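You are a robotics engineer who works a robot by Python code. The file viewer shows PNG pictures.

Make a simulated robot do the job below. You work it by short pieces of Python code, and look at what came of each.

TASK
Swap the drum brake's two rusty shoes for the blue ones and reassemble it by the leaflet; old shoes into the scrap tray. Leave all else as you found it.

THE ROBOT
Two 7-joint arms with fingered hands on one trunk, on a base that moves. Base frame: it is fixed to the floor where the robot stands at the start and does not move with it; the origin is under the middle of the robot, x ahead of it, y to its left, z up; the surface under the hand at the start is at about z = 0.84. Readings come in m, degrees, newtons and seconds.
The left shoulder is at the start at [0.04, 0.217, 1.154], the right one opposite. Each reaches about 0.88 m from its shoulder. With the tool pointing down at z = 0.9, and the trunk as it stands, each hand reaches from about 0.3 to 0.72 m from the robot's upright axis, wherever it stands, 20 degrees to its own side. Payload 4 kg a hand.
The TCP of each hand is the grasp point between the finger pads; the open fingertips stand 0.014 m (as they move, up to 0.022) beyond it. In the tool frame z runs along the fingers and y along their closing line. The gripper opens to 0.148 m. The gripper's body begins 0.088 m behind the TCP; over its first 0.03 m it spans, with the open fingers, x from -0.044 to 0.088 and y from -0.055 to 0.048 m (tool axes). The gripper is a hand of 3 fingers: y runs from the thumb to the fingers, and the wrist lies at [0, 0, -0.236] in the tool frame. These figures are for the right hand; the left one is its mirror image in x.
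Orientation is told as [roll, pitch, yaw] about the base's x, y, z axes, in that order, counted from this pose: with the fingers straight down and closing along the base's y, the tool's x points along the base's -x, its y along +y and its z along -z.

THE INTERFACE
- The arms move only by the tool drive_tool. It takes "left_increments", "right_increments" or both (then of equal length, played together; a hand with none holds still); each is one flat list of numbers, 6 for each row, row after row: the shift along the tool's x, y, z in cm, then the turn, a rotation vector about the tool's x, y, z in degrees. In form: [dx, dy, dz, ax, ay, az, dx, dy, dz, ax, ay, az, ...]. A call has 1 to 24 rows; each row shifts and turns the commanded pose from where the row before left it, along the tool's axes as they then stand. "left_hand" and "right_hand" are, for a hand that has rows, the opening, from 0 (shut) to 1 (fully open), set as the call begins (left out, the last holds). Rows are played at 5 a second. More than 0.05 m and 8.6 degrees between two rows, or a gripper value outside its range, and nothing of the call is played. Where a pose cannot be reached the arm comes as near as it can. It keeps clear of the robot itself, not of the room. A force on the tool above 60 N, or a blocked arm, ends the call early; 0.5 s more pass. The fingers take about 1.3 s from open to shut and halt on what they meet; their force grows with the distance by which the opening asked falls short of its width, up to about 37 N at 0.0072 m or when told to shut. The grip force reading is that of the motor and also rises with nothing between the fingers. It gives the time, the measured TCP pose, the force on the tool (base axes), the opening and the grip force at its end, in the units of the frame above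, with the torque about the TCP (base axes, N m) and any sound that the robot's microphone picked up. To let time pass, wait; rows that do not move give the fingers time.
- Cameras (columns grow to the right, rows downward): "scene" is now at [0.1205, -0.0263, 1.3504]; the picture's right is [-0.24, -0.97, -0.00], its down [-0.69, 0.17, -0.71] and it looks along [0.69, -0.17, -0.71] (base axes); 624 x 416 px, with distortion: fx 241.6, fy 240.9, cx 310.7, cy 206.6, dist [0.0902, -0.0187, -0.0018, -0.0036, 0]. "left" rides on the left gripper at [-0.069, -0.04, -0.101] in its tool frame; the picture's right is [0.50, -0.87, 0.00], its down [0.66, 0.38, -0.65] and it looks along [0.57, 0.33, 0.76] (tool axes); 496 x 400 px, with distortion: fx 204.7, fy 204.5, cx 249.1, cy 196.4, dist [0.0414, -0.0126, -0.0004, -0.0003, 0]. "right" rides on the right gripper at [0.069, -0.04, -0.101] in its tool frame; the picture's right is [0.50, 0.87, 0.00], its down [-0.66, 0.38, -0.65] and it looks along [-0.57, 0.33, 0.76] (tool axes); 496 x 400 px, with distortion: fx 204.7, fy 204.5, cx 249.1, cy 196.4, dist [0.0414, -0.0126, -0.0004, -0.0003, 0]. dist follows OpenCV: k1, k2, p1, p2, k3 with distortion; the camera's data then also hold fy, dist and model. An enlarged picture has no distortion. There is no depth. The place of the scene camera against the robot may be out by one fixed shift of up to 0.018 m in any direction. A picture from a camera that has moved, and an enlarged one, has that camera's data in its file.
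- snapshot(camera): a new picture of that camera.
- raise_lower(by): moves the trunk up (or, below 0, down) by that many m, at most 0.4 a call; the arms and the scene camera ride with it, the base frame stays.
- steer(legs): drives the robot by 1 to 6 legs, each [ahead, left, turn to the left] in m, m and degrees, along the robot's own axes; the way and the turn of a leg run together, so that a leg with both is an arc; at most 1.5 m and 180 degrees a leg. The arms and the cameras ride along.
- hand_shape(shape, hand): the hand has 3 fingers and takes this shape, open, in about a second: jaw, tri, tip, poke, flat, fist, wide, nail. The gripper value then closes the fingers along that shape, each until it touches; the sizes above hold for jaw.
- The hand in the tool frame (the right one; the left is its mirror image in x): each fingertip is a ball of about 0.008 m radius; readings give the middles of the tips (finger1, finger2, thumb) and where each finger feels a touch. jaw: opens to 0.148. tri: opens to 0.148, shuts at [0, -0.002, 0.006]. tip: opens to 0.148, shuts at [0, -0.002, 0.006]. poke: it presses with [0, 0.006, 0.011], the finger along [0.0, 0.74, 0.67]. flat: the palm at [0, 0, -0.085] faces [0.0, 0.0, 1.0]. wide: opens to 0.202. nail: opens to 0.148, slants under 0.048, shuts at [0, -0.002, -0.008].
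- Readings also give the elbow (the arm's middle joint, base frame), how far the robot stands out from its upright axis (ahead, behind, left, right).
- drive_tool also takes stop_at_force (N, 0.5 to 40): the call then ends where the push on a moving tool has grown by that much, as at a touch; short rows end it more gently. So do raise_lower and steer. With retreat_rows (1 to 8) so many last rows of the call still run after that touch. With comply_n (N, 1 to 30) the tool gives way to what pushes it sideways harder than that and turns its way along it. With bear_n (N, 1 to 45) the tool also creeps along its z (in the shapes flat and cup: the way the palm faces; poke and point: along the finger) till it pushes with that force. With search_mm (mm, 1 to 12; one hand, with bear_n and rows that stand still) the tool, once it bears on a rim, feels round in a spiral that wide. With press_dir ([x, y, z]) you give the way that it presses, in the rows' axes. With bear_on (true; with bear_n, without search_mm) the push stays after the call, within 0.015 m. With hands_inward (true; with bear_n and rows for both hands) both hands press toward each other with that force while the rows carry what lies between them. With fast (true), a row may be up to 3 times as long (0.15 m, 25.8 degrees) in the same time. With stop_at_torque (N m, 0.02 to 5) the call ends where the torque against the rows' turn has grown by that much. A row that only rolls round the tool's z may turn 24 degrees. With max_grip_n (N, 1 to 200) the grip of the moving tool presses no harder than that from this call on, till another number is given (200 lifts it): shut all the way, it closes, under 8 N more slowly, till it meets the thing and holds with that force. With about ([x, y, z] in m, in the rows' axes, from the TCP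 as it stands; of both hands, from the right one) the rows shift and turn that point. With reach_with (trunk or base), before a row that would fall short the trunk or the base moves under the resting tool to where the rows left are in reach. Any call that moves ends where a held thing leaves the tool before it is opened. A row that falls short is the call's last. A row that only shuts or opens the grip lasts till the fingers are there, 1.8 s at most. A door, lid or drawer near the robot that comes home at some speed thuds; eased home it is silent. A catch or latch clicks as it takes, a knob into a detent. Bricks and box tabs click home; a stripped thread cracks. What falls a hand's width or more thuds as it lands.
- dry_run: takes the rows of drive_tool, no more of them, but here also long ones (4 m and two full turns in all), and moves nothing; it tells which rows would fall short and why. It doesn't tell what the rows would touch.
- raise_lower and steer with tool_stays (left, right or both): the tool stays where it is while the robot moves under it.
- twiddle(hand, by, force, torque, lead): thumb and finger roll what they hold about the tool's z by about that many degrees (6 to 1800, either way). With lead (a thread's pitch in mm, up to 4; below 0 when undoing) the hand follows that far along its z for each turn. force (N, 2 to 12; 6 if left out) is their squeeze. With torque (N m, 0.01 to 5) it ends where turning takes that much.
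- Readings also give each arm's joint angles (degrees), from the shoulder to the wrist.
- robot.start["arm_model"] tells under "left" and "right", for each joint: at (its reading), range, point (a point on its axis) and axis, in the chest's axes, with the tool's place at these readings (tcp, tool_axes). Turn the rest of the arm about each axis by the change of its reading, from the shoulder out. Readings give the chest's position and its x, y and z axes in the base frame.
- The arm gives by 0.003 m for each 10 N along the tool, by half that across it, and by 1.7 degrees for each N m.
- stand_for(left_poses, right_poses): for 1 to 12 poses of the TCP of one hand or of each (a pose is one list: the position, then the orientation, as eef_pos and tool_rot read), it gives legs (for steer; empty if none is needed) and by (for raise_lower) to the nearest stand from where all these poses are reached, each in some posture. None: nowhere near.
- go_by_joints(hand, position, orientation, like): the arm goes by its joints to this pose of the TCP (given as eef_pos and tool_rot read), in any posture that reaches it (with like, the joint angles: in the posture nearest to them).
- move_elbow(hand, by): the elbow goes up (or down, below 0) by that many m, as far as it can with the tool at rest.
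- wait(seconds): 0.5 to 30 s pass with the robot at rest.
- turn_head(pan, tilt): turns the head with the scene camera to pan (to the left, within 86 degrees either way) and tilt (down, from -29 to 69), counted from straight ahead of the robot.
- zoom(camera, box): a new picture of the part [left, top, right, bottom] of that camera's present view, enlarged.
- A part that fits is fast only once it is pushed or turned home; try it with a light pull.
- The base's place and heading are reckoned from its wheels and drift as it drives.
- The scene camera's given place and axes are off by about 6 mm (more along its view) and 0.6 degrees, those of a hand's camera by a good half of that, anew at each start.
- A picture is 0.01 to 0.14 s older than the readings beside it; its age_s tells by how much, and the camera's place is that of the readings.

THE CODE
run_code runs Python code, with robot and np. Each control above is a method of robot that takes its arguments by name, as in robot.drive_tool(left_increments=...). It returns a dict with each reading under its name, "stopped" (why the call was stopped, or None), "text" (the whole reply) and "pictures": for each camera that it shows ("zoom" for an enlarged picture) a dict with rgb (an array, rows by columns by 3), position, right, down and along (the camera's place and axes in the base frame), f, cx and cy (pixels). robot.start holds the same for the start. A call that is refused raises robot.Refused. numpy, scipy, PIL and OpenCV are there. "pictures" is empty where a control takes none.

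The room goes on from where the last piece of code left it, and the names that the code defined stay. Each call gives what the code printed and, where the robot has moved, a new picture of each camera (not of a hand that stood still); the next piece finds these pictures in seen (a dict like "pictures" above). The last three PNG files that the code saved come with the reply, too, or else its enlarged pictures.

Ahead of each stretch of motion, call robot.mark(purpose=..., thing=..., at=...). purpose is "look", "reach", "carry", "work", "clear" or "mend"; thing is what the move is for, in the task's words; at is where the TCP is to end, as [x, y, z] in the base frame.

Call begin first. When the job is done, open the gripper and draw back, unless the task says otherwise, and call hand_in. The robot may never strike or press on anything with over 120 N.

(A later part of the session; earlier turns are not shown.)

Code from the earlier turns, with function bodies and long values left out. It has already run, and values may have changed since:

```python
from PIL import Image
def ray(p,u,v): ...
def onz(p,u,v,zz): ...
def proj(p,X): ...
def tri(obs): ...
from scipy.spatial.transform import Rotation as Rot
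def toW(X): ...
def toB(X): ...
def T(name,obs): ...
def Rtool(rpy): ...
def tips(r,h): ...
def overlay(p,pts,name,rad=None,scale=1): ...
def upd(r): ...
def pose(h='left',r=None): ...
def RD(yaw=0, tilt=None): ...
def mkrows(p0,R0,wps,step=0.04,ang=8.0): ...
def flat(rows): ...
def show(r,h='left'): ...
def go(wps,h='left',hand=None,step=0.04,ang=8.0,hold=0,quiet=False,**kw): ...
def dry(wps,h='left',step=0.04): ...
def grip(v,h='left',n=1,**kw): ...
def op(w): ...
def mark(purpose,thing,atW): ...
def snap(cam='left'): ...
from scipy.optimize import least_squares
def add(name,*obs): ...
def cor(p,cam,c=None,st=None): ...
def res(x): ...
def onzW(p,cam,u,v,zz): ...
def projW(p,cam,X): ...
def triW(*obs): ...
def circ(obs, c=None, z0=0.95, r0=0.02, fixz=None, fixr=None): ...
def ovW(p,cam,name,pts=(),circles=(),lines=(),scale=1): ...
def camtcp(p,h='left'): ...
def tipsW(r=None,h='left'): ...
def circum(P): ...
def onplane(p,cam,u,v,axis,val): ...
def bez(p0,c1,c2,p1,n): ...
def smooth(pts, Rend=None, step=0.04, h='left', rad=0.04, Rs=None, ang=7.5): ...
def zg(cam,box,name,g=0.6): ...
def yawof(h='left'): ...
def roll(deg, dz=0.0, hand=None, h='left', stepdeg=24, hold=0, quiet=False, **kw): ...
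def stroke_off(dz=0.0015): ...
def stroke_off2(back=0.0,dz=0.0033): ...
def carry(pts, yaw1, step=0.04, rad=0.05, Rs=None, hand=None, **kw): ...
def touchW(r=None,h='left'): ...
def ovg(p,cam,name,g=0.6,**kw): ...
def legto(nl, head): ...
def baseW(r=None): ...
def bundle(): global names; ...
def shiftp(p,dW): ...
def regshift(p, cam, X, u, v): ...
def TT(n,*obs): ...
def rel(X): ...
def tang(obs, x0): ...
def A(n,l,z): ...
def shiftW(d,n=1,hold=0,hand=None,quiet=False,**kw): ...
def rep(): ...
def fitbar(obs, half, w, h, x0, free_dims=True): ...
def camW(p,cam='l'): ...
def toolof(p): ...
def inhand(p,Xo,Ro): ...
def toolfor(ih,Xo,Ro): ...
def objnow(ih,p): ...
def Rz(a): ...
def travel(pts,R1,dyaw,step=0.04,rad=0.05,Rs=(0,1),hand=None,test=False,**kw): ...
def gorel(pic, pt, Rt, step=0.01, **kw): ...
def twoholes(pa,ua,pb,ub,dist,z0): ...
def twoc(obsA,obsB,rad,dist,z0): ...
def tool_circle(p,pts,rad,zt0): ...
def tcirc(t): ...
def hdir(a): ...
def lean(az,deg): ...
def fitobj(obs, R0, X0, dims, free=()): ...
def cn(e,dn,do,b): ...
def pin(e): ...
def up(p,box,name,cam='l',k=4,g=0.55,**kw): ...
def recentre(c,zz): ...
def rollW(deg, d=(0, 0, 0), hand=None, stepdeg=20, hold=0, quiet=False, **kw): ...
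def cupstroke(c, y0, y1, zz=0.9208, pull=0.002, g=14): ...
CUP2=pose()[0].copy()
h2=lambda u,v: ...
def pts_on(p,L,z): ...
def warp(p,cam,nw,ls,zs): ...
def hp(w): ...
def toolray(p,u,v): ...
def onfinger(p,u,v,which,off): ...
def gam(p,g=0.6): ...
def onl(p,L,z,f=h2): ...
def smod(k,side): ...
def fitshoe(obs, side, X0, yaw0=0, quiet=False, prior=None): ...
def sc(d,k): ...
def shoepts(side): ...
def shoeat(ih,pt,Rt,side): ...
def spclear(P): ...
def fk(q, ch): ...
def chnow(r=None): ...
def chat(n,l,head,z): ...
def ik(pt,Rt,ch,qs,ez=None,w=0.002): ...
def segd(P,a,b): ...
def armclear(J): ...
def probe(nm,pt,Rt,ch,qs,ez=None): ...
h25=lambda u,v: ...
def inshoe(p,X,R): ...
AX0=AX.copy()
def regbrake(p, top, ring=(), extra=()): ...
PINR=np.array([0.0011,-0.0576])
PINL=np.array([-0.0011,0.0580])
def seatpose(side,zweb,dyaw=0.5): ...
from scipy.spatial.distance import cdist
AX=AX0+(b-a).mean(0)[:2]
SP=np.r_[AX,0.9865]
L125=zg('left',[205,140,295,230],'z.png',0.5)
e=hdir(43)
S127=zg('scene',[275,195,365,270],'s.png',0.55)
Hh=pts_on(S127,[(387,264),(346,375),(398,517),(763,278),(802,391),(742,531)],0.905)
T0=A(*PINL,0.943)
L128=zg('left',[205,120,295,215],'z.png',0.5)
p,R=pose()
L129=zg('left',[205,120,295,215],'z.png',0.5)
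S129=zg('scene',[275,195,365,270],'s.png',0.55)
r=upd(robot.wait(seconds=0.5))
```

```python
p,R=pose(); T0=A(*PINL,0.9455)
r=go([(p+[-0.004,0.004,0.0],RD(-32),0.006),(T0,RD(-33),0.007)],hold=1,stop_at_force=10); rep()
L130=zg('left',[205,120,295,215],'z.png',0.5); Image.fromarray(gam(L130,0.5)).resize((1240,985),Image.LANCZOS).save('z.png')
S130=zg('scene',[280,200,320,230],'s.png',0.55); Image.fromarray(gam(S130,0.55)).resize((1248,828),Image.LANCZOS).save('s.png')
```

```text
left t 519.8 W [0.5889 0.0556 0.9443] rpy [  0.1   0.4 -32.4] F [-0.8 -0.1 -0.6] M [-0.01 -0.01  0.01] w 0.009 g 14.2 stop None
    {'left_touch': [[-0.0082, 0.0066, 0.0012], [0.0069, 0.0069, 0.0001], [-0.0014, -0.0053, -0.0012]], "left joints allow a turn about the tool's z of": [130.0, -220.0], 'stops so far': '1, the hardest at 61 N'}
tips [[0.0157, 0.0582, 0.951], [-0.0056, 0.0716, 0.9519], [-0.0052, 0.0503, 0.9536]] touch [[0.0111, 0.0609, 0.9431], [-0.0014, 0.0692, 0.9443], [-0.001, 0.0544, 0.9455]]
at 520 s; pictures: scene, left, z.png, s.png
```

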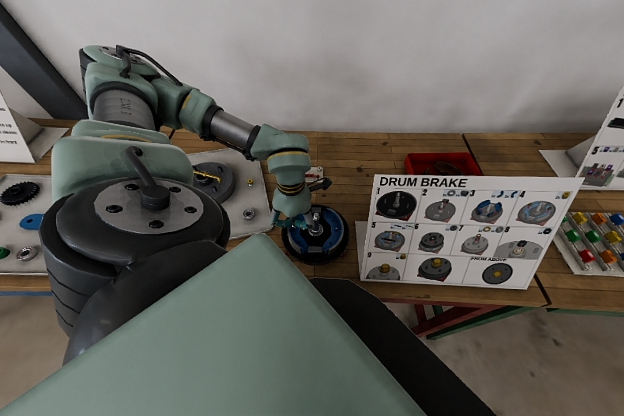

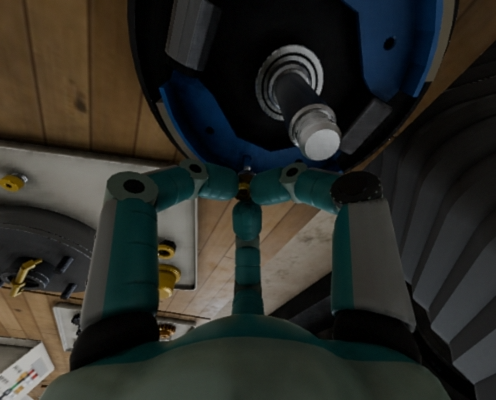

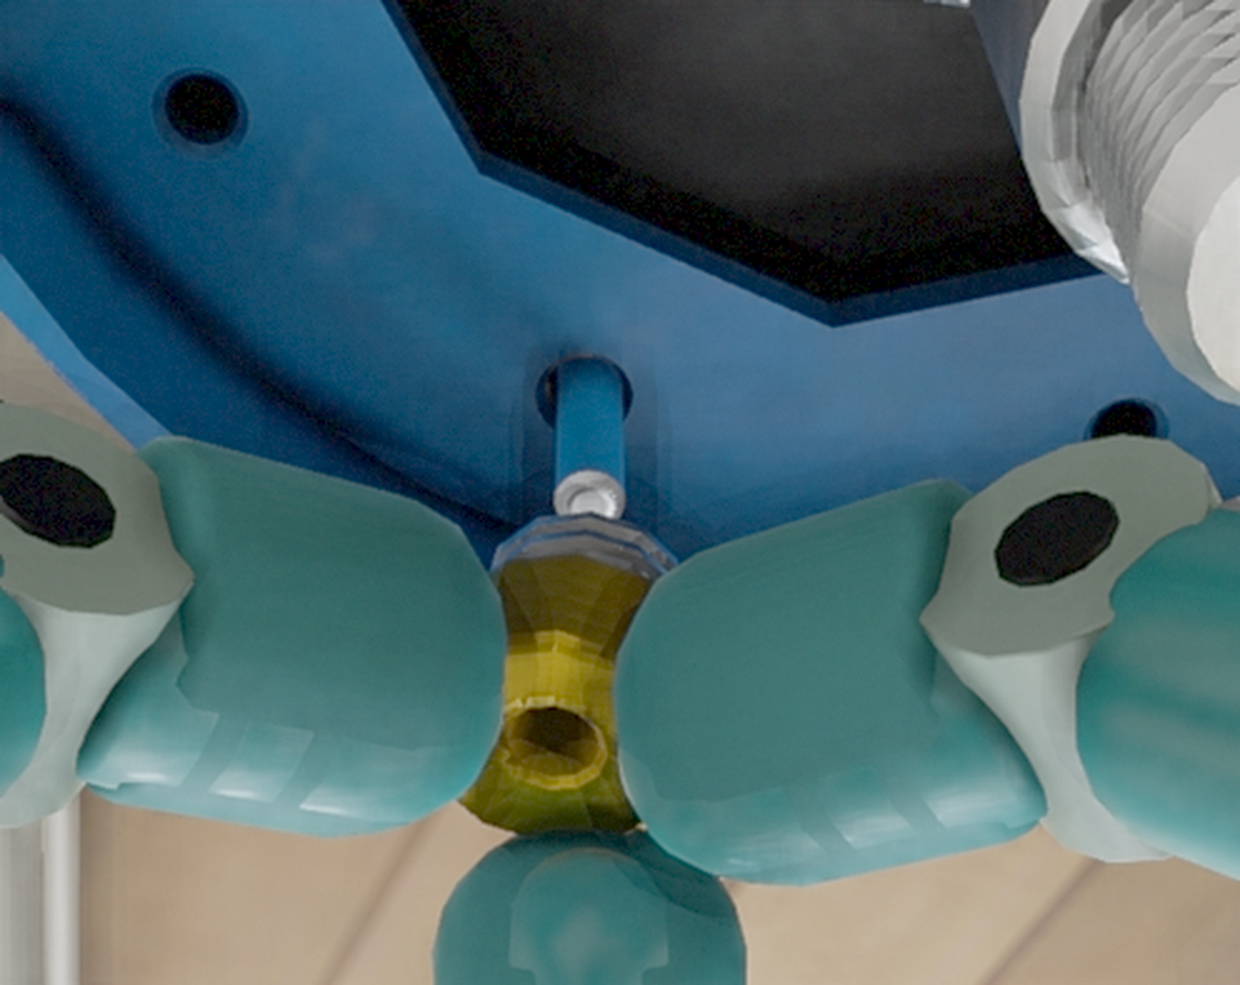

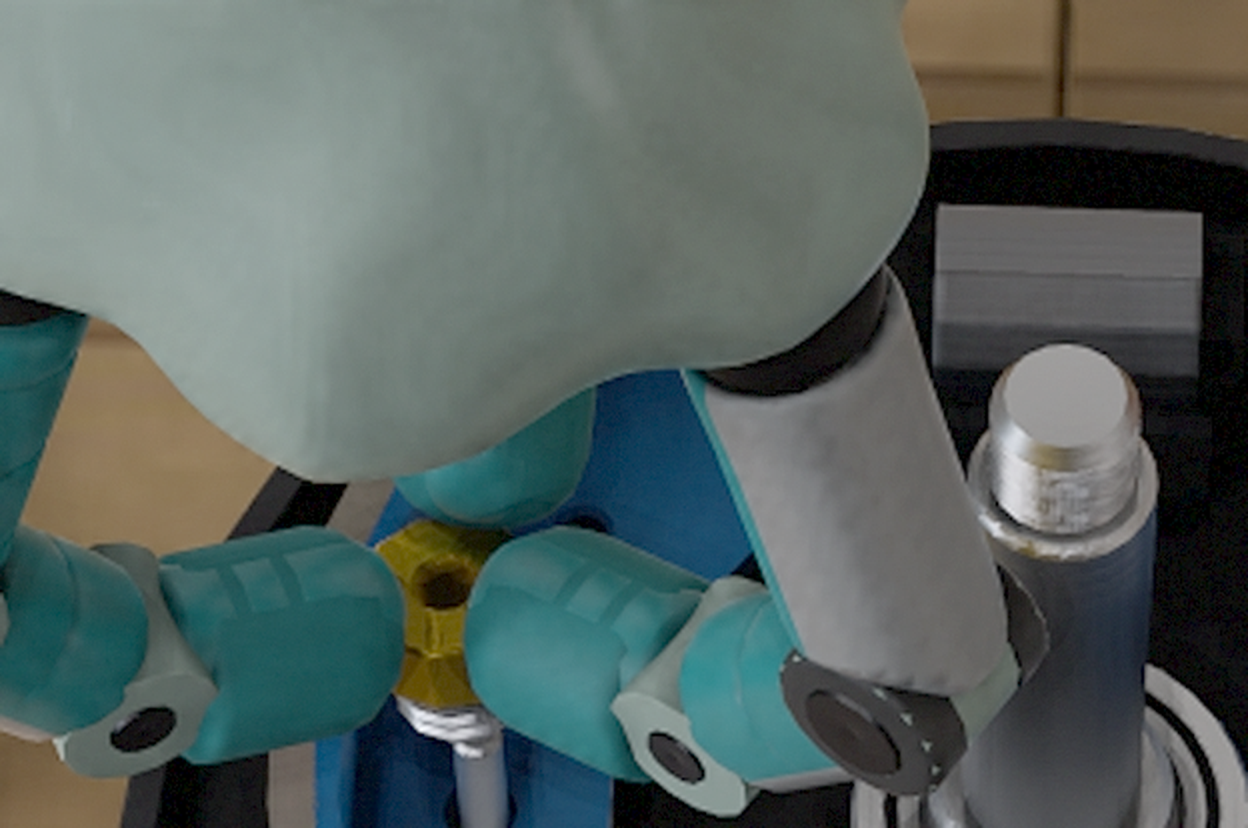

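```python
Image.fromarray(gam(L125,0.45)).crop((160,100,310,280)).resize((900,1080),Image.LANCZOS).save('a.png')
L131=zg('left',[228,152,268,204],'z.png',0.45); Image.fromarray(gam(L131,0.45)).resize((1240,985),Image.LANCZOS).save('z.png')
S131=zg('scene',[288,214,302,232],'s.png',0.5)
```

```text
at 520 s; pictures: a.png, z.png, s.png
```

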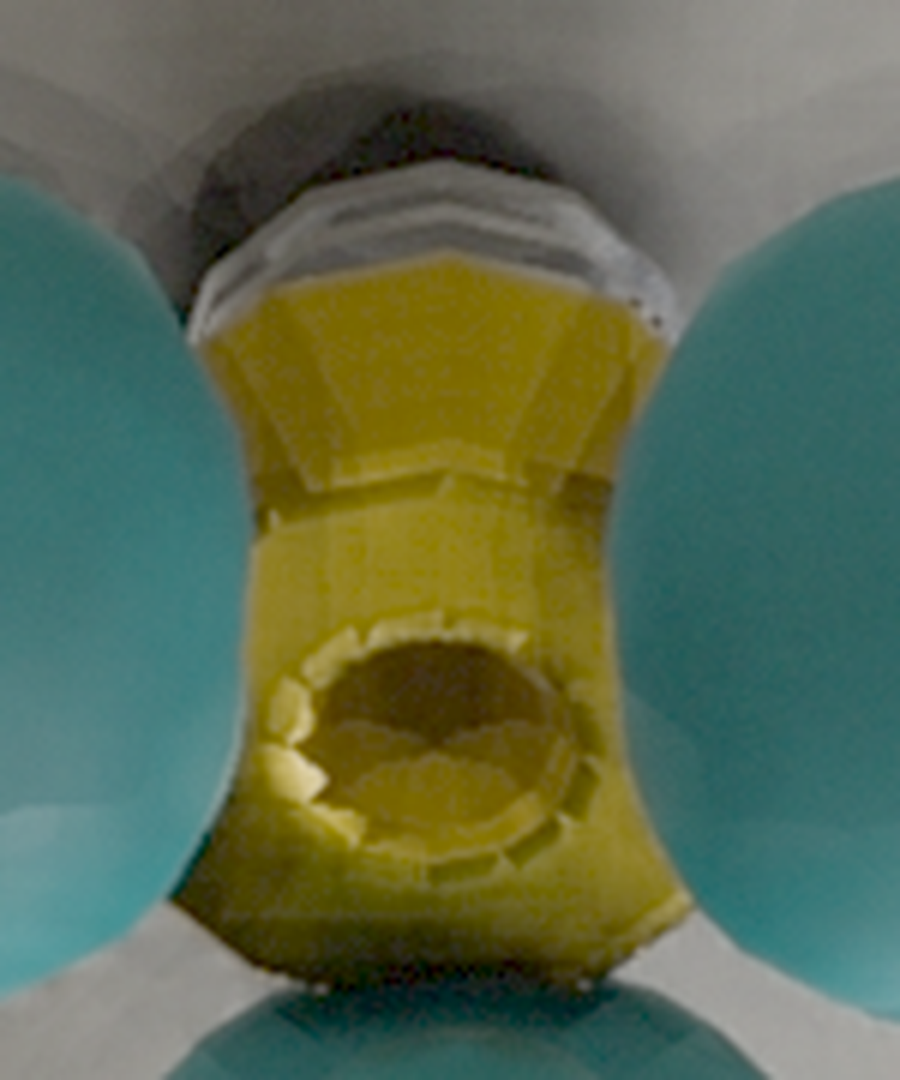

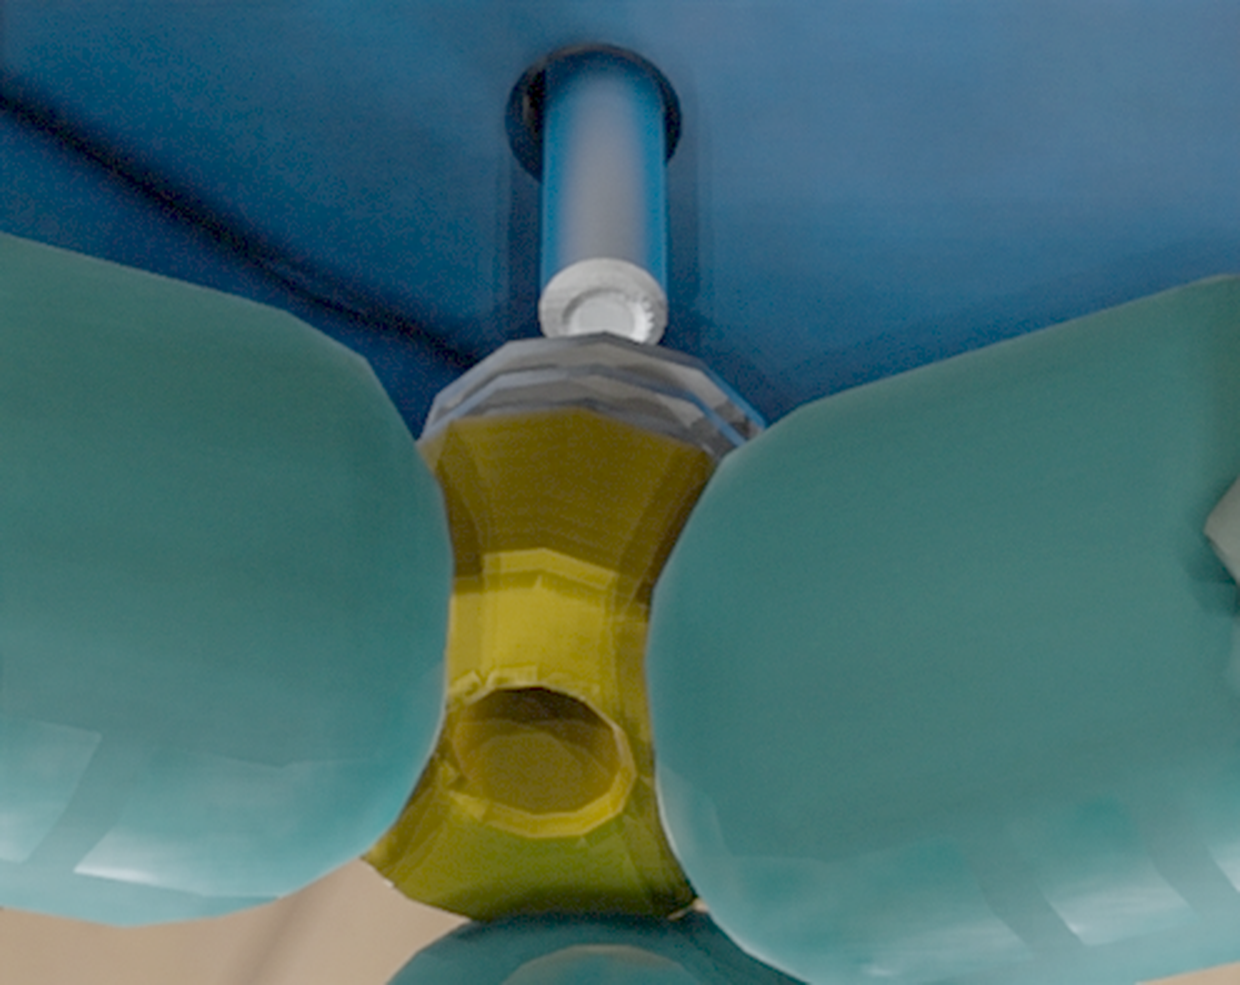

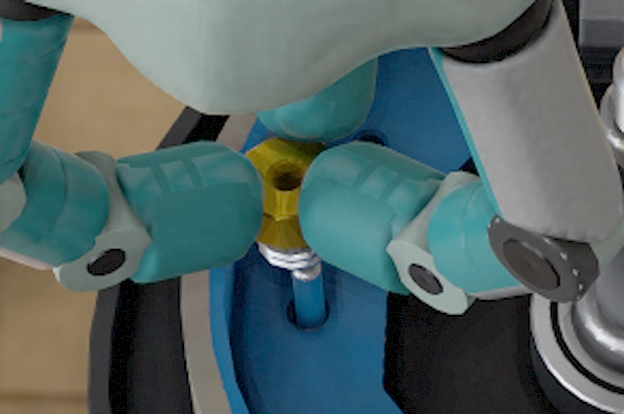

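```python
def ringres(p,pts,C,ax,rad):
    out=[]
    for u,v in pts:
        o,d=ray(cor(p,'l'),u,v); o,d=toW(o),toW(d); X=o+d*((C-o)@ax)/(d@ax); out.append((np.linalg.norm(X-C)-rad)*1000)
    return out
def cupres(p,D,T_,ax,dim):
    return list((projW(p,'l',T_)[0]-np.array(D['hole']))*1000*0.13/p['f']*1.5)+ringres(p,D['top'],T_-ax*0.0005,ax,dim[0])+ringres(p,D['gold'],T_-ax*dim[1],ax,dim[0])+ringres(p,D['sil'],T_-ax*dim[3],ax,dim[2])
f6=lambda L:[(160+(u+0.5)/6-0.5,100+(v+0.5)/6-0.5) for u,v in L]
D125=dict(hole=f6([(435,745)])[0],top=f6([(447,442),(322,465),(575,470),(170,897),(250,965),(693,900),(600,985)]),gold=f6([(450,252),(270,293),(615,303)]),sil=f6([(450,158),(310,192),(580,195),(215,275),(670,280)]))
pt,Rt=toolof(L125)
s=least_squares(lambda x:cupres(L125,D125,x[:3],np.array([0,0,1.]),x[3:])+[(x[2]-pt[2]-0.002)*1000,(x[6]-0.0175)*2000],np.r_[pt+[0,0,0.002],0.0088,0.008,0.007,0.018],x_scale=0.001)
CUPD=s.x[3:]; print('top rel tool',(s.x[:3]-pt).round(4),'dims',CUPD.round(4),np.round(s.fun,1))
def fitcup(p,D,dz=None):
    pt,Rt=toolof(p)
    def f(x):
        ax=np.array([x[3],x[4],1.]); ax/=np.linalg.norm(ax)
        return cupres(p,D,x[:3],ax,CUPD)+([(x[2]-pt[2]-dz)*600] if dz is not None else [])
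    s=least_squares(f,np.r_[pt+[0,0,0.002],0,0],x_scale=[.001]*3+[.05]*2); ax=np.array([s.x[3],s.x[4],1.]); ax/=np.linalg.norm(ax)
    B=s.x[:3]-ax*0.018; print('top-tool',(s.x[:3]-pt).round(4),'bottom',rel(B),'tilt',np.degrees(ax[:2]).round(1),np.round(s.fun,1).tolist()); return s.x[:3],ax,B
H=lambda L:[h25(*uv) for uv in L]
q131=shiftp(L131,regshift(L131,'l',A(*PINL,0.921),*h25(605,318))); print(regshift(L131,'l',A(*PINL,0.921),*h25(605,318)), rel(onzW(q131,'l',*h25(594,120),0.905)))
D131=dict(hole=h25(538,755),top=H([(540,548),(485,556),(612,570),(363,858),(400,890),(465,915),(697,900)]),gold=H([(578,408),(460,418),(700,448),(420,440)]),sil=H([(605,333),(510,342),(700,362),(438,395),(765,425)]))
Tc,axc,Bc=fitcup(q131,D131,dz=0.002)
qs=shiftp(S131,regshift(S131,'s',A(*PINL,0.905),308,312))
print('scene sees top at',projW(qs,'s',Tc).round(0),'(287,174); bottom front',projW(qs,'s',Bc+[-0.007,0,0]).round(0),'(290,268)')
```

```text
top rel tool [0.0003 0.0002 0.002 ] dims [0.0088 0.0087 0.0064 0.0175] [ 0.1  0.1  0.2 -0.1  0.  -0.2  0.1 -0.4  0.4  0.1 -0.  -0.1 -0.2 -0.2 -0.1  0.2  0.3 -0.  -0.1]
[-0.0011 -0.0001  0.0002] [-0.0009  0.0586  0.905 ]
top-tool [0.0015 0.002  0.0016] bottom [-0.0014  0.0589  0.9289] tilt [5.6 4.4] [-0.0, 0.3, 0.1, -0.2, -0.2, -0.2, 0.0, -0.2, -0.3, -0.0, 0.0, -0.0, -0.1, -0.4, -0.1, -0.1, 0.3, 0.3, -0.2]
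scene sees top at [[280. 176.]] (287,174); bottom front [[290. 278.]] (290,268)
at 520 s; pictures: none, as the robot has not moved
```

```python
def cupalign(q,ax,B,target):
    p0,R0_=toolof(q); rv=np.cross(ax,[0,0,1.]); Rc=Rot.from_rotvec(rv/np.linalg.norm(rv)*np.arcsin(np.linalg.norm(rv))).as_matrix()
    return target+Rc@(p0-B),Rc@R0_
mark('work','left hold-down cup',A(*PINL,0.9205))
pt,Rt=cupalign(q131,axc,Bc+[0,-0.0003,0],A(*PINL,0.9245))
r=gorel(q131,pt,Rt,step=0.003,stop_at_force=3)
if not r['stopped']:
    r=shiftW([0,0,-0.010],n=7,stop_at_force=2.5); rep()
L132=zg('left',[228,152,268,204],'z.png',0.45)
S132=zg('scene',[285,214,305,234],'s.png',0.5)
```

```text
left t 520.7 W [0.5863 0.0511 0.9394] rpy [  7.   -1.9 -32.7] F [-0.   0.6  0.2] M [-0.02  0.    0.03] w 0.009 g 14.0 stop None
    {'left_touch': [[-0.0075, 0.0068, 0.0007], [0.0068, 0.0073, -0.0005], [-0.0009, -0.0061, -0.001]], "left joints allow a turn about the tool's z of": [140.0, -230.0], 'stops so far': '1, the hardest at 61 N'}
left t 522.6 W [0.5854 0.0519 0.9305] rpy [  7.   -1.8 -32.7] F [ 0.1 -0.5 -0.1] M [ 0.03  0.   -0.02] w 0.009 g 14.1 stop None
    {'left_touch': [[-0.0075, 0.0073, 0.0006], [0.0066, 0.0071, 0.0001], [-0.0014, -0.0063, -0.0013]], "left joints allow a turn about the tool's z of": [150.0, -230.0], 'stops so far': '1, the hardest at 61 N'}
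tips [[0.0114, 0.0538, 0.9385], [-0.0099, 0.0673, 0.9384], [-0.0095, 0.0459, 0.9384]] touch [[0.0074, 0.058, 0.931], [-0.0046, 0.0654, 0.9311], [-0.0051, 0.0498, 0.9311]]
at 523 s; pictures: scene, left, z.png, s.png
```

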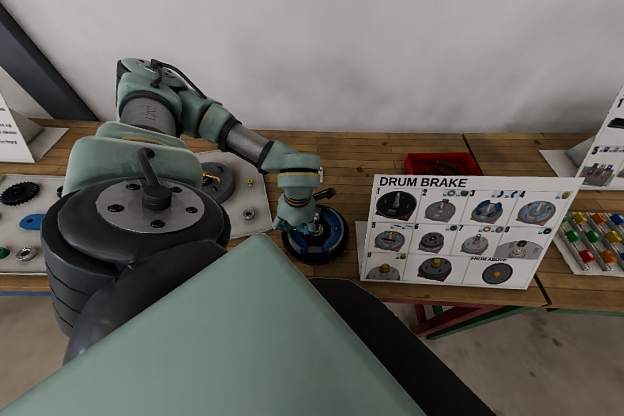

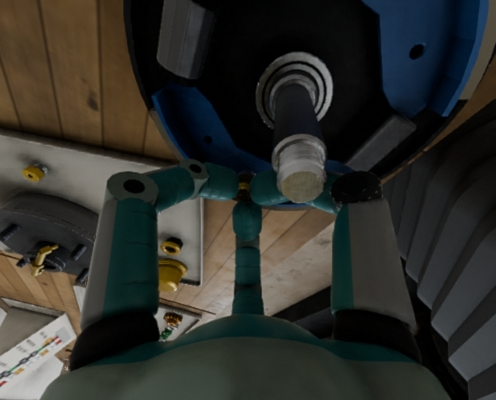

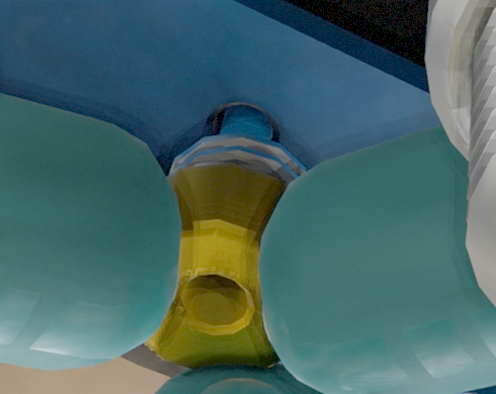

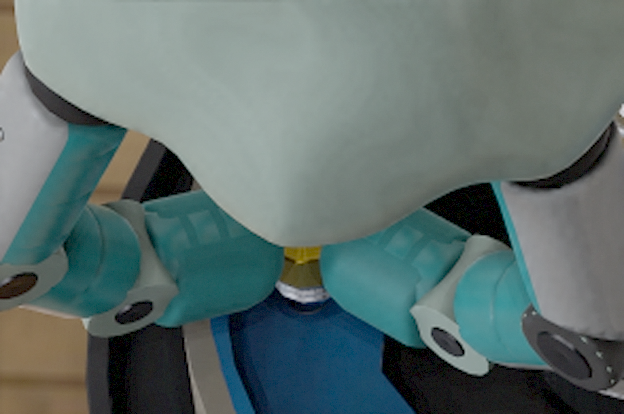

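```python
r=shiftW([0,0,-0.013],n=8,stop_at_force=3.5); rep()
L133=zg('left',[228,152,268,204],'z.png',0.45)
```

```text
left t 524.1 W [0.5851 0.0521 0.9264] rpy [  7.   -1.8 -32.7] F [ 0.6  0.6 -0.9] M [-0.02 -0.02  0.05] w 0.0091 g 13.9 stop stopped in row 5 (left hand): the force on the tool changed by as much as was asked; the commanded pose now lies on the row's line, as far along as the tool got
    {'left_touch': [[-0.0081, 0.0064, 0.0018], [0.0069, 0.0071, 0.0002], [-0.0012, -0.0059, -0.0016]], "left joints allow a turn about the tool's z of": [150.0, -230.0], 'stops so far': '1, the hardest at 61 N', 'stopped in row 5 (left hand)': "the force on the tool changed by as much as was asked; the commanded pose now lies on the row's line, as far along as the tool got"}
tips [[0.0111, 0.054, 0.9344], [-0.0102, 0.0675, 0.9343], [-0.0098, 0.0461, 0.9343]] touch [[0.0073, 0.0573, 0.9256], [-0.0051, 0.0658, 0.9268], [-0.0054, 0.0504, 0.9273]]
at 524 s; pictures: scene, left, z.png
```

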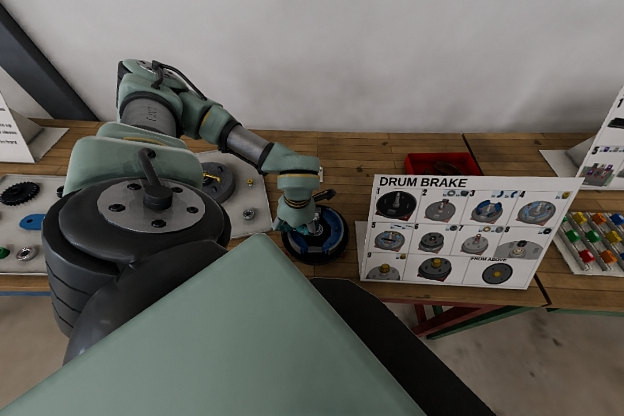

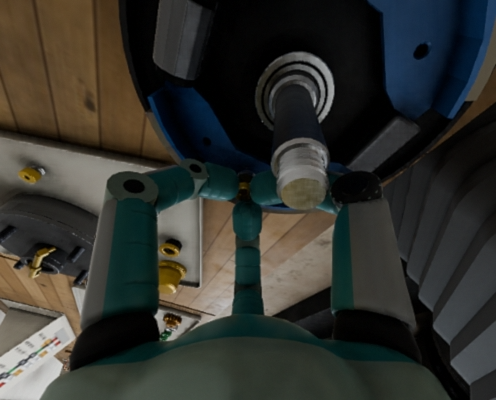

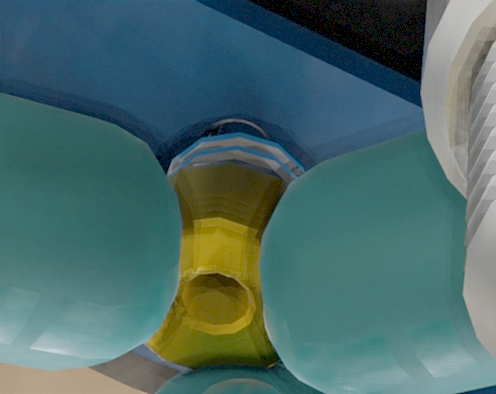

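```python
r=shiftW([0,0,-0.0065],n=6,stop_at_force=6,hold=2); rep()
L134=zg('left',[228,152,268,204],'z.png',0.45)
```

```text
left t 525.6 W [0.5867 0.0553 0.9228] rpy [  7.1  -1.8 -32.4] F [ 3.6  6.6 -1.1] M [ 0.01  0.03 -0.01] w 0.0075 g 13.8 stop stopped in row 5 (left hand): the force on the tool changed by as much as was asked; the commanded pose now lies on the row's line, as far along as the tool got
    {'left_touch': [[-0.0083, 0.0044, -0.001], [0.0072, 0.0035, -0.0005], None], "left joints allow a turn about the tool's z of": [150.0, -230.0], 'stops so far': '1, the hardest at 61 N', 'stopped in row 5 (left hand)': "the force on the tool changed by as much as was asked; the commanded pose now lies on the row's line, as far along as the tool got"}
tips [[0.0118, 0.056, 0.9319], [-0.0094, 0.0689, 0.9306], [-0.005, 0.0535, 0.9351]] touch [[0.0078, 0.0585, 0.9246], [-0.0057, 0.0661, 0.9235]]
at 526 s; pictures: scene, left, z.png
```

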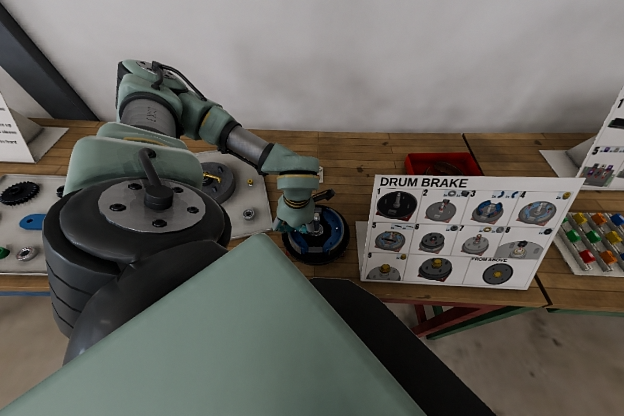

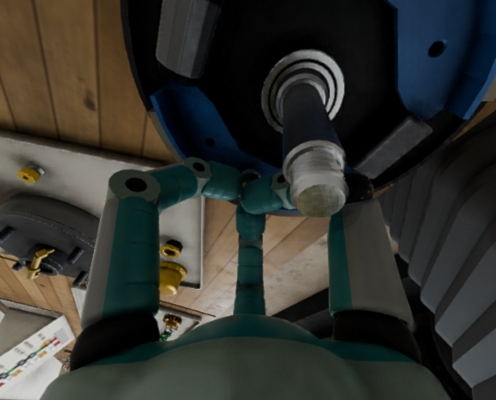

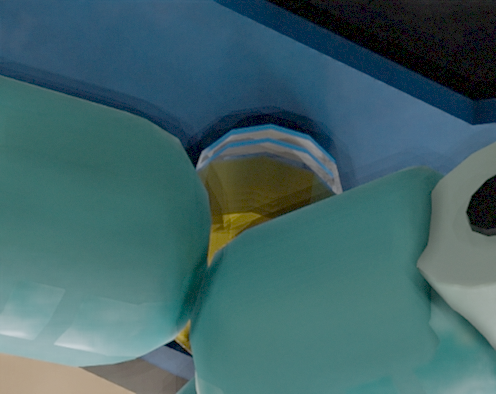

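```python
p,R=pose()
r=go([(p+[0,0,0.002],R,0.01),(A(*PINL,0.928),RD(-29),0.004)],hand=op(0.027),ang=4,hold=2); rep()
L135=zg('left',[215,130,285,210],'z.png',0.45); Image.fromarray(gam(L135,0.45)).resize((1240,985),Image.LANCZOS).save('z.png')
S135=zg('scene',[283,212,307,236],'s.png',0.5)
```

```text
left t 529.2 W [0.586  0.0494 0.9295] rpy [ -0.1  -0.4 -29.6] F [0.3 0.  0.3] M [-0.01 -0.   -0.03] w 0.0263 g 0.1 stop None
    {'left_mean force': [-0.06, 0.14, 0.1], 'right_mean force': [0.15, 0.24, -0.2], "left joints allow a turn about the tool's z of": [140.0, -220.0], 'stops so far': '1, the hardest at 61 N'}
tips [[0.0192, 0.0524, 0.9375], [-0.013, 0.0706, 0.9379], [-0.0131, 0.0341, 0.9375]] touch []
at 529 s; pictures: scene, left, z.png, s.png
```

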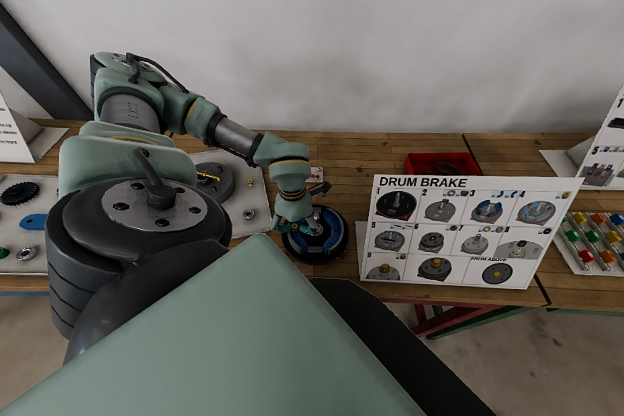

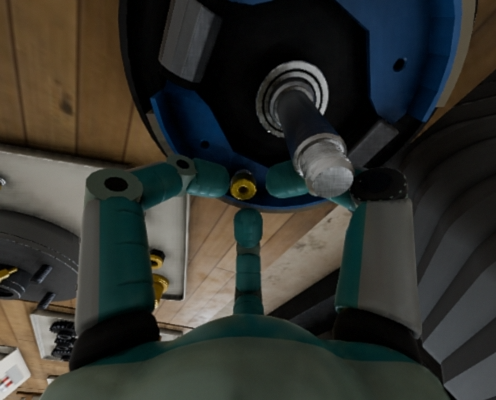

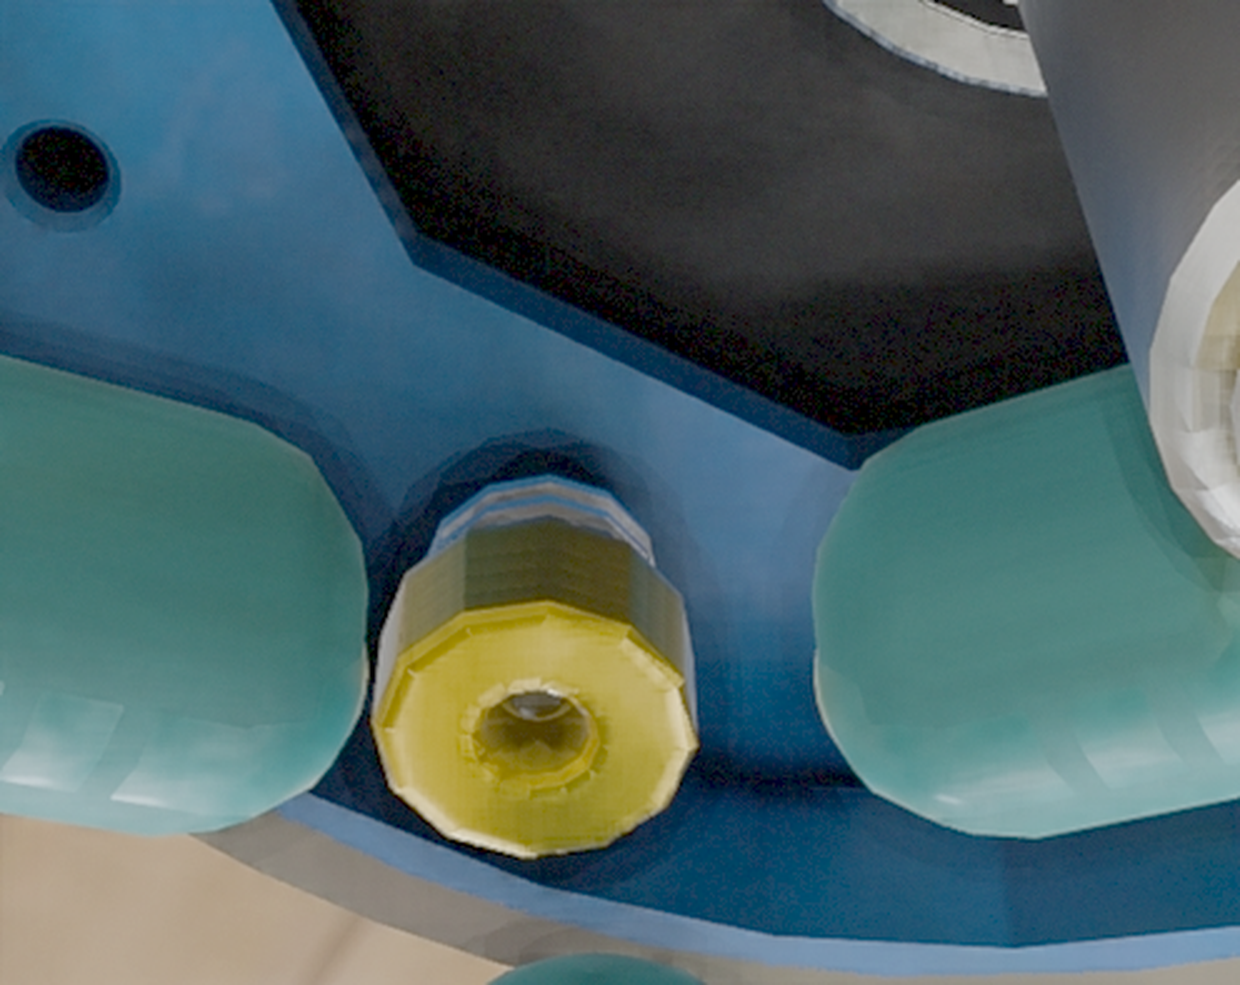

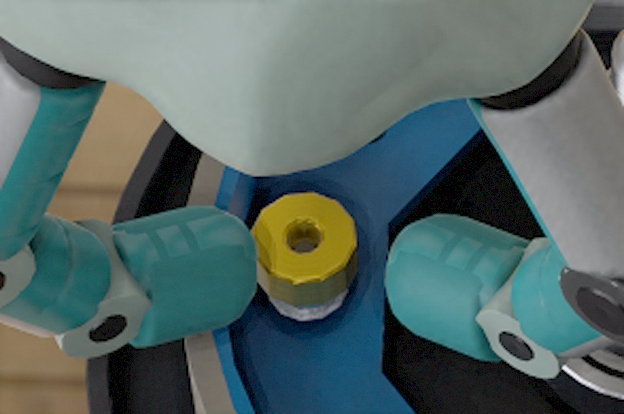

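```python
c12=onl(L135,[(413,265),(856,470)],0.905,h25); print(rel(c12),np.linalg.norm(c12[0]-c12[1]))
sh=A(*(PINL+Rz(1.15)[:2,:2]@np.array([0,-0.0138])),0.905)-c12.mean(0); q135=shiftp(L135,sh); print(sh)
for zz in (0.923,0.925,0.927): print(zz,rel(onzW(q135,'l',*h25(535,729),zz)))
print('pin top at',rel(onzW(q135,'l',*h25(537,690),0.921)),'tool',rel(toolof(q135)[0]))
print(circ([('l',q135,H([(372,712),(398,655),(462,610),(545,600),(628,625),(683,675),(698,745),(672,805),(610,848),(530,858),(450,838),(388,790)]))],fixr=0.0088))
```

```text
[[ 0.0157  0.0455  0.905 ]
 [-0.0136  0.0442  0.905 ]] 0.029376103992170347
[-0.0019 -0.0006  0.    ]
0.923 [-0.0018  0.0581  0.923 ]
0.925 [-0.0011  0.0567  0.925 ]
0.927 [-0.0004  0.0553  0.927 ]
pin top at [-0.0013  0.057   0.921 ] tool [-0.0022  0.0532  0.9284]
{'z': np.float64(0.9288), 'r': 0.0088, 'c': array([0.5883, 0.0504]), 'rms': np.float64(0.08)}
at 529 s; pictures: none, as the robot has not moved
```

```python
p0=toolof(q135)[0]; d=A(*PINL,0.9213)-p0; d[1]-=0.0004
r=shiftW([d[0],d[1],-0.002],n=1,quiet=True); r=shiftW([0,0,d[2]+0.002],n=2,hold=1,stop_at_force=4); rep()
CLc=pose()[0][:2].copy()
r=grip(0.0,n=2,max_grip_n=15); rep()
r=rollW(62,[0,0,-0.002],stepdeg=11,hold=2,stop_at_torque=0.15); rep()
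L136=zg('left',[215,130,285,210],'z.png',0.45)
```

```text
left t 530.6 W [0.5866 0.0547 0.9232] rpy [ -0.1  -0.2 -29.5] F [-0.2  0.9 -0.2] M [ 0.   -0.01 -0.02] w 0.0263 g 0.1 stop None
    {"left joints allow a turn about the tool's z of": [140.0, -220.0], 'stops so far': '1, the hardest at 61 N'}
tips [[0.0198, 0.0576, 0.9312], [-0.0124, 0.0759, 0.9316], [-0.0125, 0.0394, 0.9312]] touch []
left t 531.9 W [0.5868 0.055  0.9237] rpy [ -0.1  -0.3 -29.5] F [-0.3  1.6  0.9] M [0.04 0.03 0.  ] w 0.0107 g 10.6 stop None
    {'left_mean force': [0.56, 0.55, 0.92], 'left_touch': [[-0.0076, 0.0051, -0.0011], [0.0071, 0.0055, -0.0008], [-0.0021, -0.0088, -0.0011]], 'right_mean force': [0.2, -0.13, 0.21], "left joints allow a turn about the tool's z of": [140.0, -220.0], 'stops so far': '1, the hardest at 61 N'}
tips [[0.0137, 0.0592, 0.9315], [-0.0088, 0.0702, 0.9314], [-0.0089, 0.0465, 0.9315]] touch [[0.0077, 0.0597, 0.9248], [-0.0049, 0.0673, 0.9245], [-0.0039, 0.0503, 0.9248]]
left t 533.7 W [0.5878 0.0544 0.9219] rpy [  0.1  -0.4 -91.4] F [-0.4 -1.3  2.5] M [-0.   -0.02  0.03] w 0.0109 g 15.6 stop None
    {'left_mean force': [0.02, -0.07, 2.61], 'left_touch': [[-0.0079, 0.0046, -0.0016], [0.0066, 0.0048, -0.0002], [-0.0012, -0.009, -0.0012]], 'right_mean force': [0.08, 0.5, -0.08], "left joints allow a turn about the tool's z of": [80.0, -280.0], 'stops so far': '1, the hardest at 61 N'}
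tips [[0.0063, 0.0466, 0.9297], [0.0061, 0.0703, 0.9296], [-0.0149, 0.0592, 0.9297]] touch [[0.0041, 0.0505, 0.9236], [0.0046, 0.065, 0.9221], [-0.0094, 0.0575, 0.9231]]
at 534 s; pictures: scene, left, z.png
```

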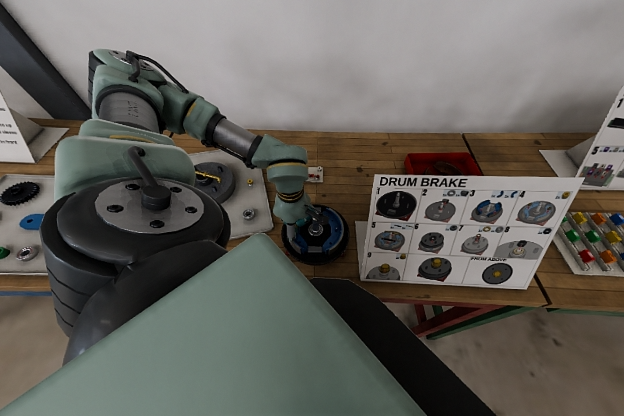

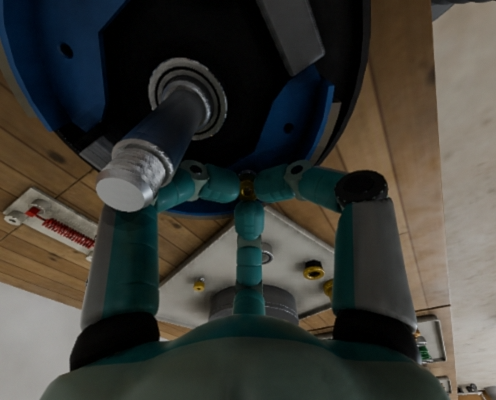

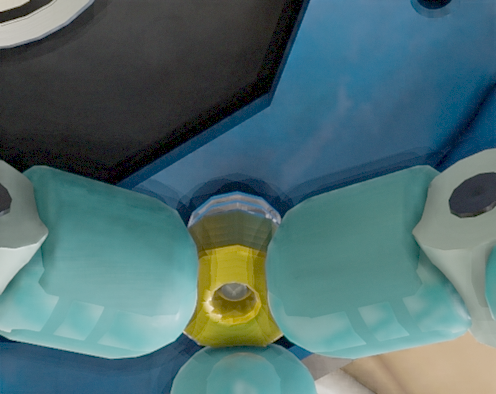

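```python
def cupon(c,y0,span,zz=0.9212,g=15,tq=0.15,push=0.0018):
    rollW(yawof()-y0,recentre(c,zz),hand=op(0.026),hold=1,quiet=True)
    r=upd(robot.drive_tool(left_increments=[0]*12,left_hand=0.0,max_grip_n=g)); z0=r['left_eef_pos'][2]
    r=rollW(span,[0,0,-push],stepdeg=9,hold=2,stop_at_torque=tq); print('from z',z0); rep(); return r
CLc=np.array([0.5872,0.0546])
r=cupon(CLc,-29,62)
L137=zg('left',[215,130,285,210],'z.png',0.45)
```

```text
left t 538.7 W [0.5882 0.0534 0.9195] rpy [  0.   -0.4 -90.6] F [ 1.3 -1.3  0.6] M [-0.01 -0.02  0.2 ] w 0.0115 g 14.7 stop stopped in row 9 (left hand): the torque grew by the amount asked; the commanded pose is now the measured one
    {'left_mean force': [2.19, -2.23, 5.89], 'left_touch': [[-0.0075, 0.0048, -0.001], [0.0078, 0.0043, -0.0013], [0.0007, -0.0091, -0.0004]], 'right_mean force': [0.23, 0.11, 0.05], "left joints allow a turn about the tool's z of": [80.0, -280.0], 'stops so far': '1, the hardest at 61 N', 'stopped in row 9 (left hand)': 'the torque grew by the amount asked; the commanded pose is now the measured one'}
from z 0.9197
tips [[0.0086, 0.0474, 0.9275], [0.0049, 0.0711, 0.9281], [-0.0141, 0.0576, 0.9271]] touch [[0.0047, 0.0499, 0.9206], [0.0044, 0.0652, 0.9207], [-0.0091, 0.0582, 0.9199]]
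at 539 s; pictures: scene, z.png
```

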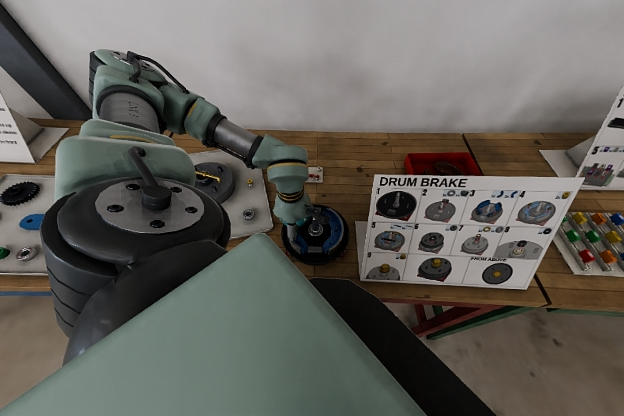

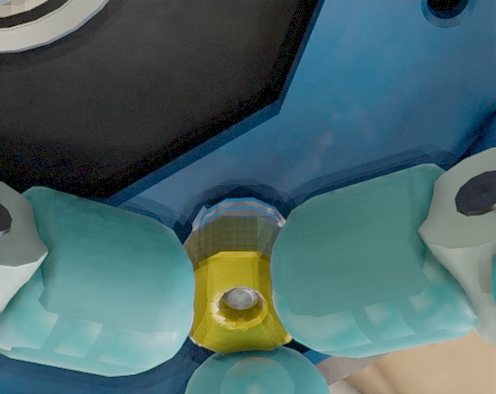

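```python
r=shiftW([0,0,0.003],n=3,stop_at_force=6,hold=2); rep()
```

```text
left t 540.1 W [0.5886 0.0552 0.9211] rpy [ -0.1  -0.4 -90.3] F [1.1 1.7 0.4] M [ 0.   -0.03  0.13] w 0.0106 g 15.1 stop stopped in row 5 (left hand): the force on the tool changed by as much as was asked; the commanded pose now lies on the row's line, as far along as the tool got
    {'left_mean force': [0.77, -1.28, -5.46], 'left_touch': [[-0.007, 0.0043, -0.0002], [0.0065, 0.0034, -0.0003], [0.0011, -0.0099, -0.0008]], 'right_mean force': [-0.21, -0.1, -0.75], "left joints allow a turn about the tool's z of": [80.0, -280.0], 'stops so far': '1, the hardest at 61 N', 'stopped in row 5 (left hand)': "the force on the tool changed by as much as was asked; the commanded pose now lies on the row's line, as far along as the tool got"}
tips [[0.0078, 0.0479, 0.9281], [0.0065, 0.0717, 0.9289], [-0.0144, 0.0602, 0.9296]] touch [[0.0047, 0.0522, 0.9213], [0.0039, 0.0657, 0.9213], [-0.0095, 0.0604, 0.9219]]
at 540 s; pictures: scene
```

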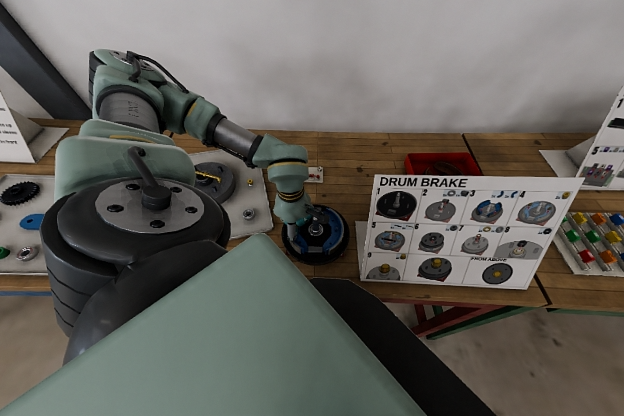

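```python
Lf=seen['left'] if 'left' in seen else snap('left')
Lf=snap('left')
print('nail closed',[onfinger(Lf,*uv,'f',0.0105).tolist() for uv in ((138,186),(198,170))],'nail open',[onfinger(Lf,*uv,'f',0.0105).tolist() for uv in ((113,185),(181,165))])
print('jaw .036',[onfinger(Lf,*uv,'f',0.0105).tolist() for uv in ((137,187),(186,159))],'jaw shut',[onfinger(Lf,*uv,'f',0.0105).tolist() for uv in ((178,198),(221,174))],'jaw open',[onfinger(Lf,*uv,'f',0.0105).tolist() for uv in ((88,183),(102,130))])
FING={'nail':[(0.021,0.008),(0.042,0.012),(0.064,0.038),(0.04,0.089)],'jaw':[(0.026,-0.0055),(0.040,0.013),(0.055,0.043),(0.04,0.089)],'jaw68':[(0.042,-0.0055),(0.053,0.015),(0.063,0.045),(0.04,0.089)],'open':[(0.082,-0.0055),(0.080,0.018),(0.068,0.048),(0.04,0.089)]}
def handpts(p,R,shape):
    P=[];F=np.array(FING[shape]); rad=[0.009,0.010,0.013,0.014]
    for e_ in (np.array([0,-1,0.]),np.array([-0.866,0.5,0]),np.array([0.866,0.5,0])):
        for i in range(3):
            for t in np.linspace(0,1,7):
                r_,h_=F[i]*(1-t)+F[i+1]*t; P.append(np.r_[p+R@(e_*r_+[0,0,-h_]),rad[i]*(1-t)+rad[i+1]*t])
    P.append(np.r_[p+R@np.array([0,0,-0.13]),0.05]); P.append(np.r_[p+R@np.array([0,0,-0.18]),0.045])
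    ec=np.array([-0.866,-0.5,0])
    for r_,h_,s_ in ((0.06,0.125,0.012),(0.082,0.112,0.012),(0.095,0.122,0.02)): P.append(np.r_[p+R@(ec*r_+[0,0,-h_]),s_])
    return np.array(P)
LEAFD=np.array([[0.47+0.15*a,l,0.845+0.26*a] for a in np.linspace(0,1,60) for l in np.linspace(-0.134,-0.26,14)])
def hclear(p,R,shape):
    P=handpts(np.array(p),R,shape); d=np.linalg.norm(P[:,:2]-AX,axis=1)-0.0085; dz=np.maximum(P[:,2]-0.9865,0)
    return round((np.sqrt(np.maximum(d,0)**2+dz**2)-P[:,3]).min(),4),round((cdist(P[:,:3],LEAFD).min(1)-P[:,3]).min(),4)
def plan(pts,R1,dyaw,step=0.04,rad=0.05,Rs=(0,1)):
    p,R=pose(); lo,hi=Rs
    dl=Rot.from_matrix(Rz(-dyaw)@R1@R.T).as_rotvec(); w=smooth(pts,R,step=step,rad=rad)
    n=int(np.ceil((abs(dyaw)+0.6*np.degrees(np.linalg.norm(dl)))/8.0/(hi-lo)))+1
    if n>len(w):
        L_=sum(np.linalg.norm(b_-a_) for a_,b_ in zip([p]+[x[0] for x in w[:-1]],[x[0] for x in w])); w=smooth(pts,R,step=L_/(n-1.01),rad=rad)
    N=len(w); out=[]
    for i,(q_,_,s_) in enumerate(w):
        g=np.clip(((i+1)/N-lo)/(hi-lo),0,1); out.append((q_,Rz(dyaw*g)@Rot.from_rotvec(dl*g).as_matrix()@R,s_))
    return out
def pclear(W,shape):
    p,R=pose(); res=[]
    for w in W:
        rv=Rot.from_matrix(w[1]@R.T).as_rotvec()
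        for t in (0.33,0.66,1): res.append(hclear(p+(w[0]-p)*t,Rot.from_rotvec(rv*t).as_matrix()@R,shape))
        p,R=np.array(w[0]),w[1]
    res=np.array(res); return res.min(0),res.argmin(0)//3,len(W)
def safego(W,shape,lim=0.003,**kw):
    c=pclear(W,shape); print('clear',c)
    if c[0].min()<lim: print('NOT MOVED'); return None
    return go(W,ang=8.55,**kw)
print('collision pose',hclear([0.599,0.0527,0.9537],RD(-21.6),'nail'),'now',hclear(*pose(),'nail'))
```

```text
nail closed [[0.0537, 0.0431], [0.0347, 0.0173]] nail open [[0.0606, 0.047], [0.043, 0.0192]]
jaw .036 [[0.0538, 0.0438], [0.0421, 0.0126]] jaw shut [[0.0387, 0.0415], [0.0224, 0.0119]] jaw open [[0.0668, 0.0499], [0.0775, 0.019]]
collision pose (np.float64(-0.0097), np.float64(0.1019)) now (np.float64(0.0081), np.float64(0.0945))
at 540 s; pictures: none, as the robot has not moved
```

```python
FING['nail']=[(0.021,0.008),(0.043,0.018),(0.061,0.046),(0.04,0.089)]; FING['jaw']=[(0.026,-0.0055),(0.042,0.0126),(0.054,0.044),(0.04,0.089)]
p,R=pose(); mark('clear','left hold-down cup',p+[0.02,0.03,0.03])
r=shiftW([0,0,0.001],n=1,hand=op(0.028),hold=2,quiet=True)
C2=CUP2+np.r_[AX-AX0,0]; mark('reach','right hold-down cup',C2)
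p,R=pose()
W1=plan([[p[0],p[1]+0.002,0.95],[0.66,0.14,0.965],[C2[0],C2[1],0.94],[C2[0],C2[1],0.89]],RD(8),98,rad=0.035,Rs=(0.25,0.95),step=0.035)
r=safego(W1,'nail',hold=1); rep()
L138=zg('left',[170,90,330,220],'z.png',0.55)
ovg(L138,'l','z.png',0.55,circles=[(C2[0],C2[1],0.8615,0.0088)],scale=2)
S138=zg('scene',[275,195,365,270],'s.png',0.55)
```

```text
clear (array([0.0075, 0.0961]), array([0, 0]), 20)
left t 546.2 W [0.7994 0.2318 0.8908] rpy [ 0.2 -0.2  7.8] F [0.4 0.8 0.1] M [0.03 0.   0.  ] w 0.0272 g 0.0 stop None
    {"left joints allow a turn about the tool's z of": [110.0, -230.0], 'stops so far': '1, the hardest at 61 N'}
tips [[0.2287, 0.2497, 0.899], [0.1909, 0.2447, 0.8987], [0.2143, 0.2147, 0.8986]] touch []
at 546 s; pictures: scene, left, z.png, s.png
```

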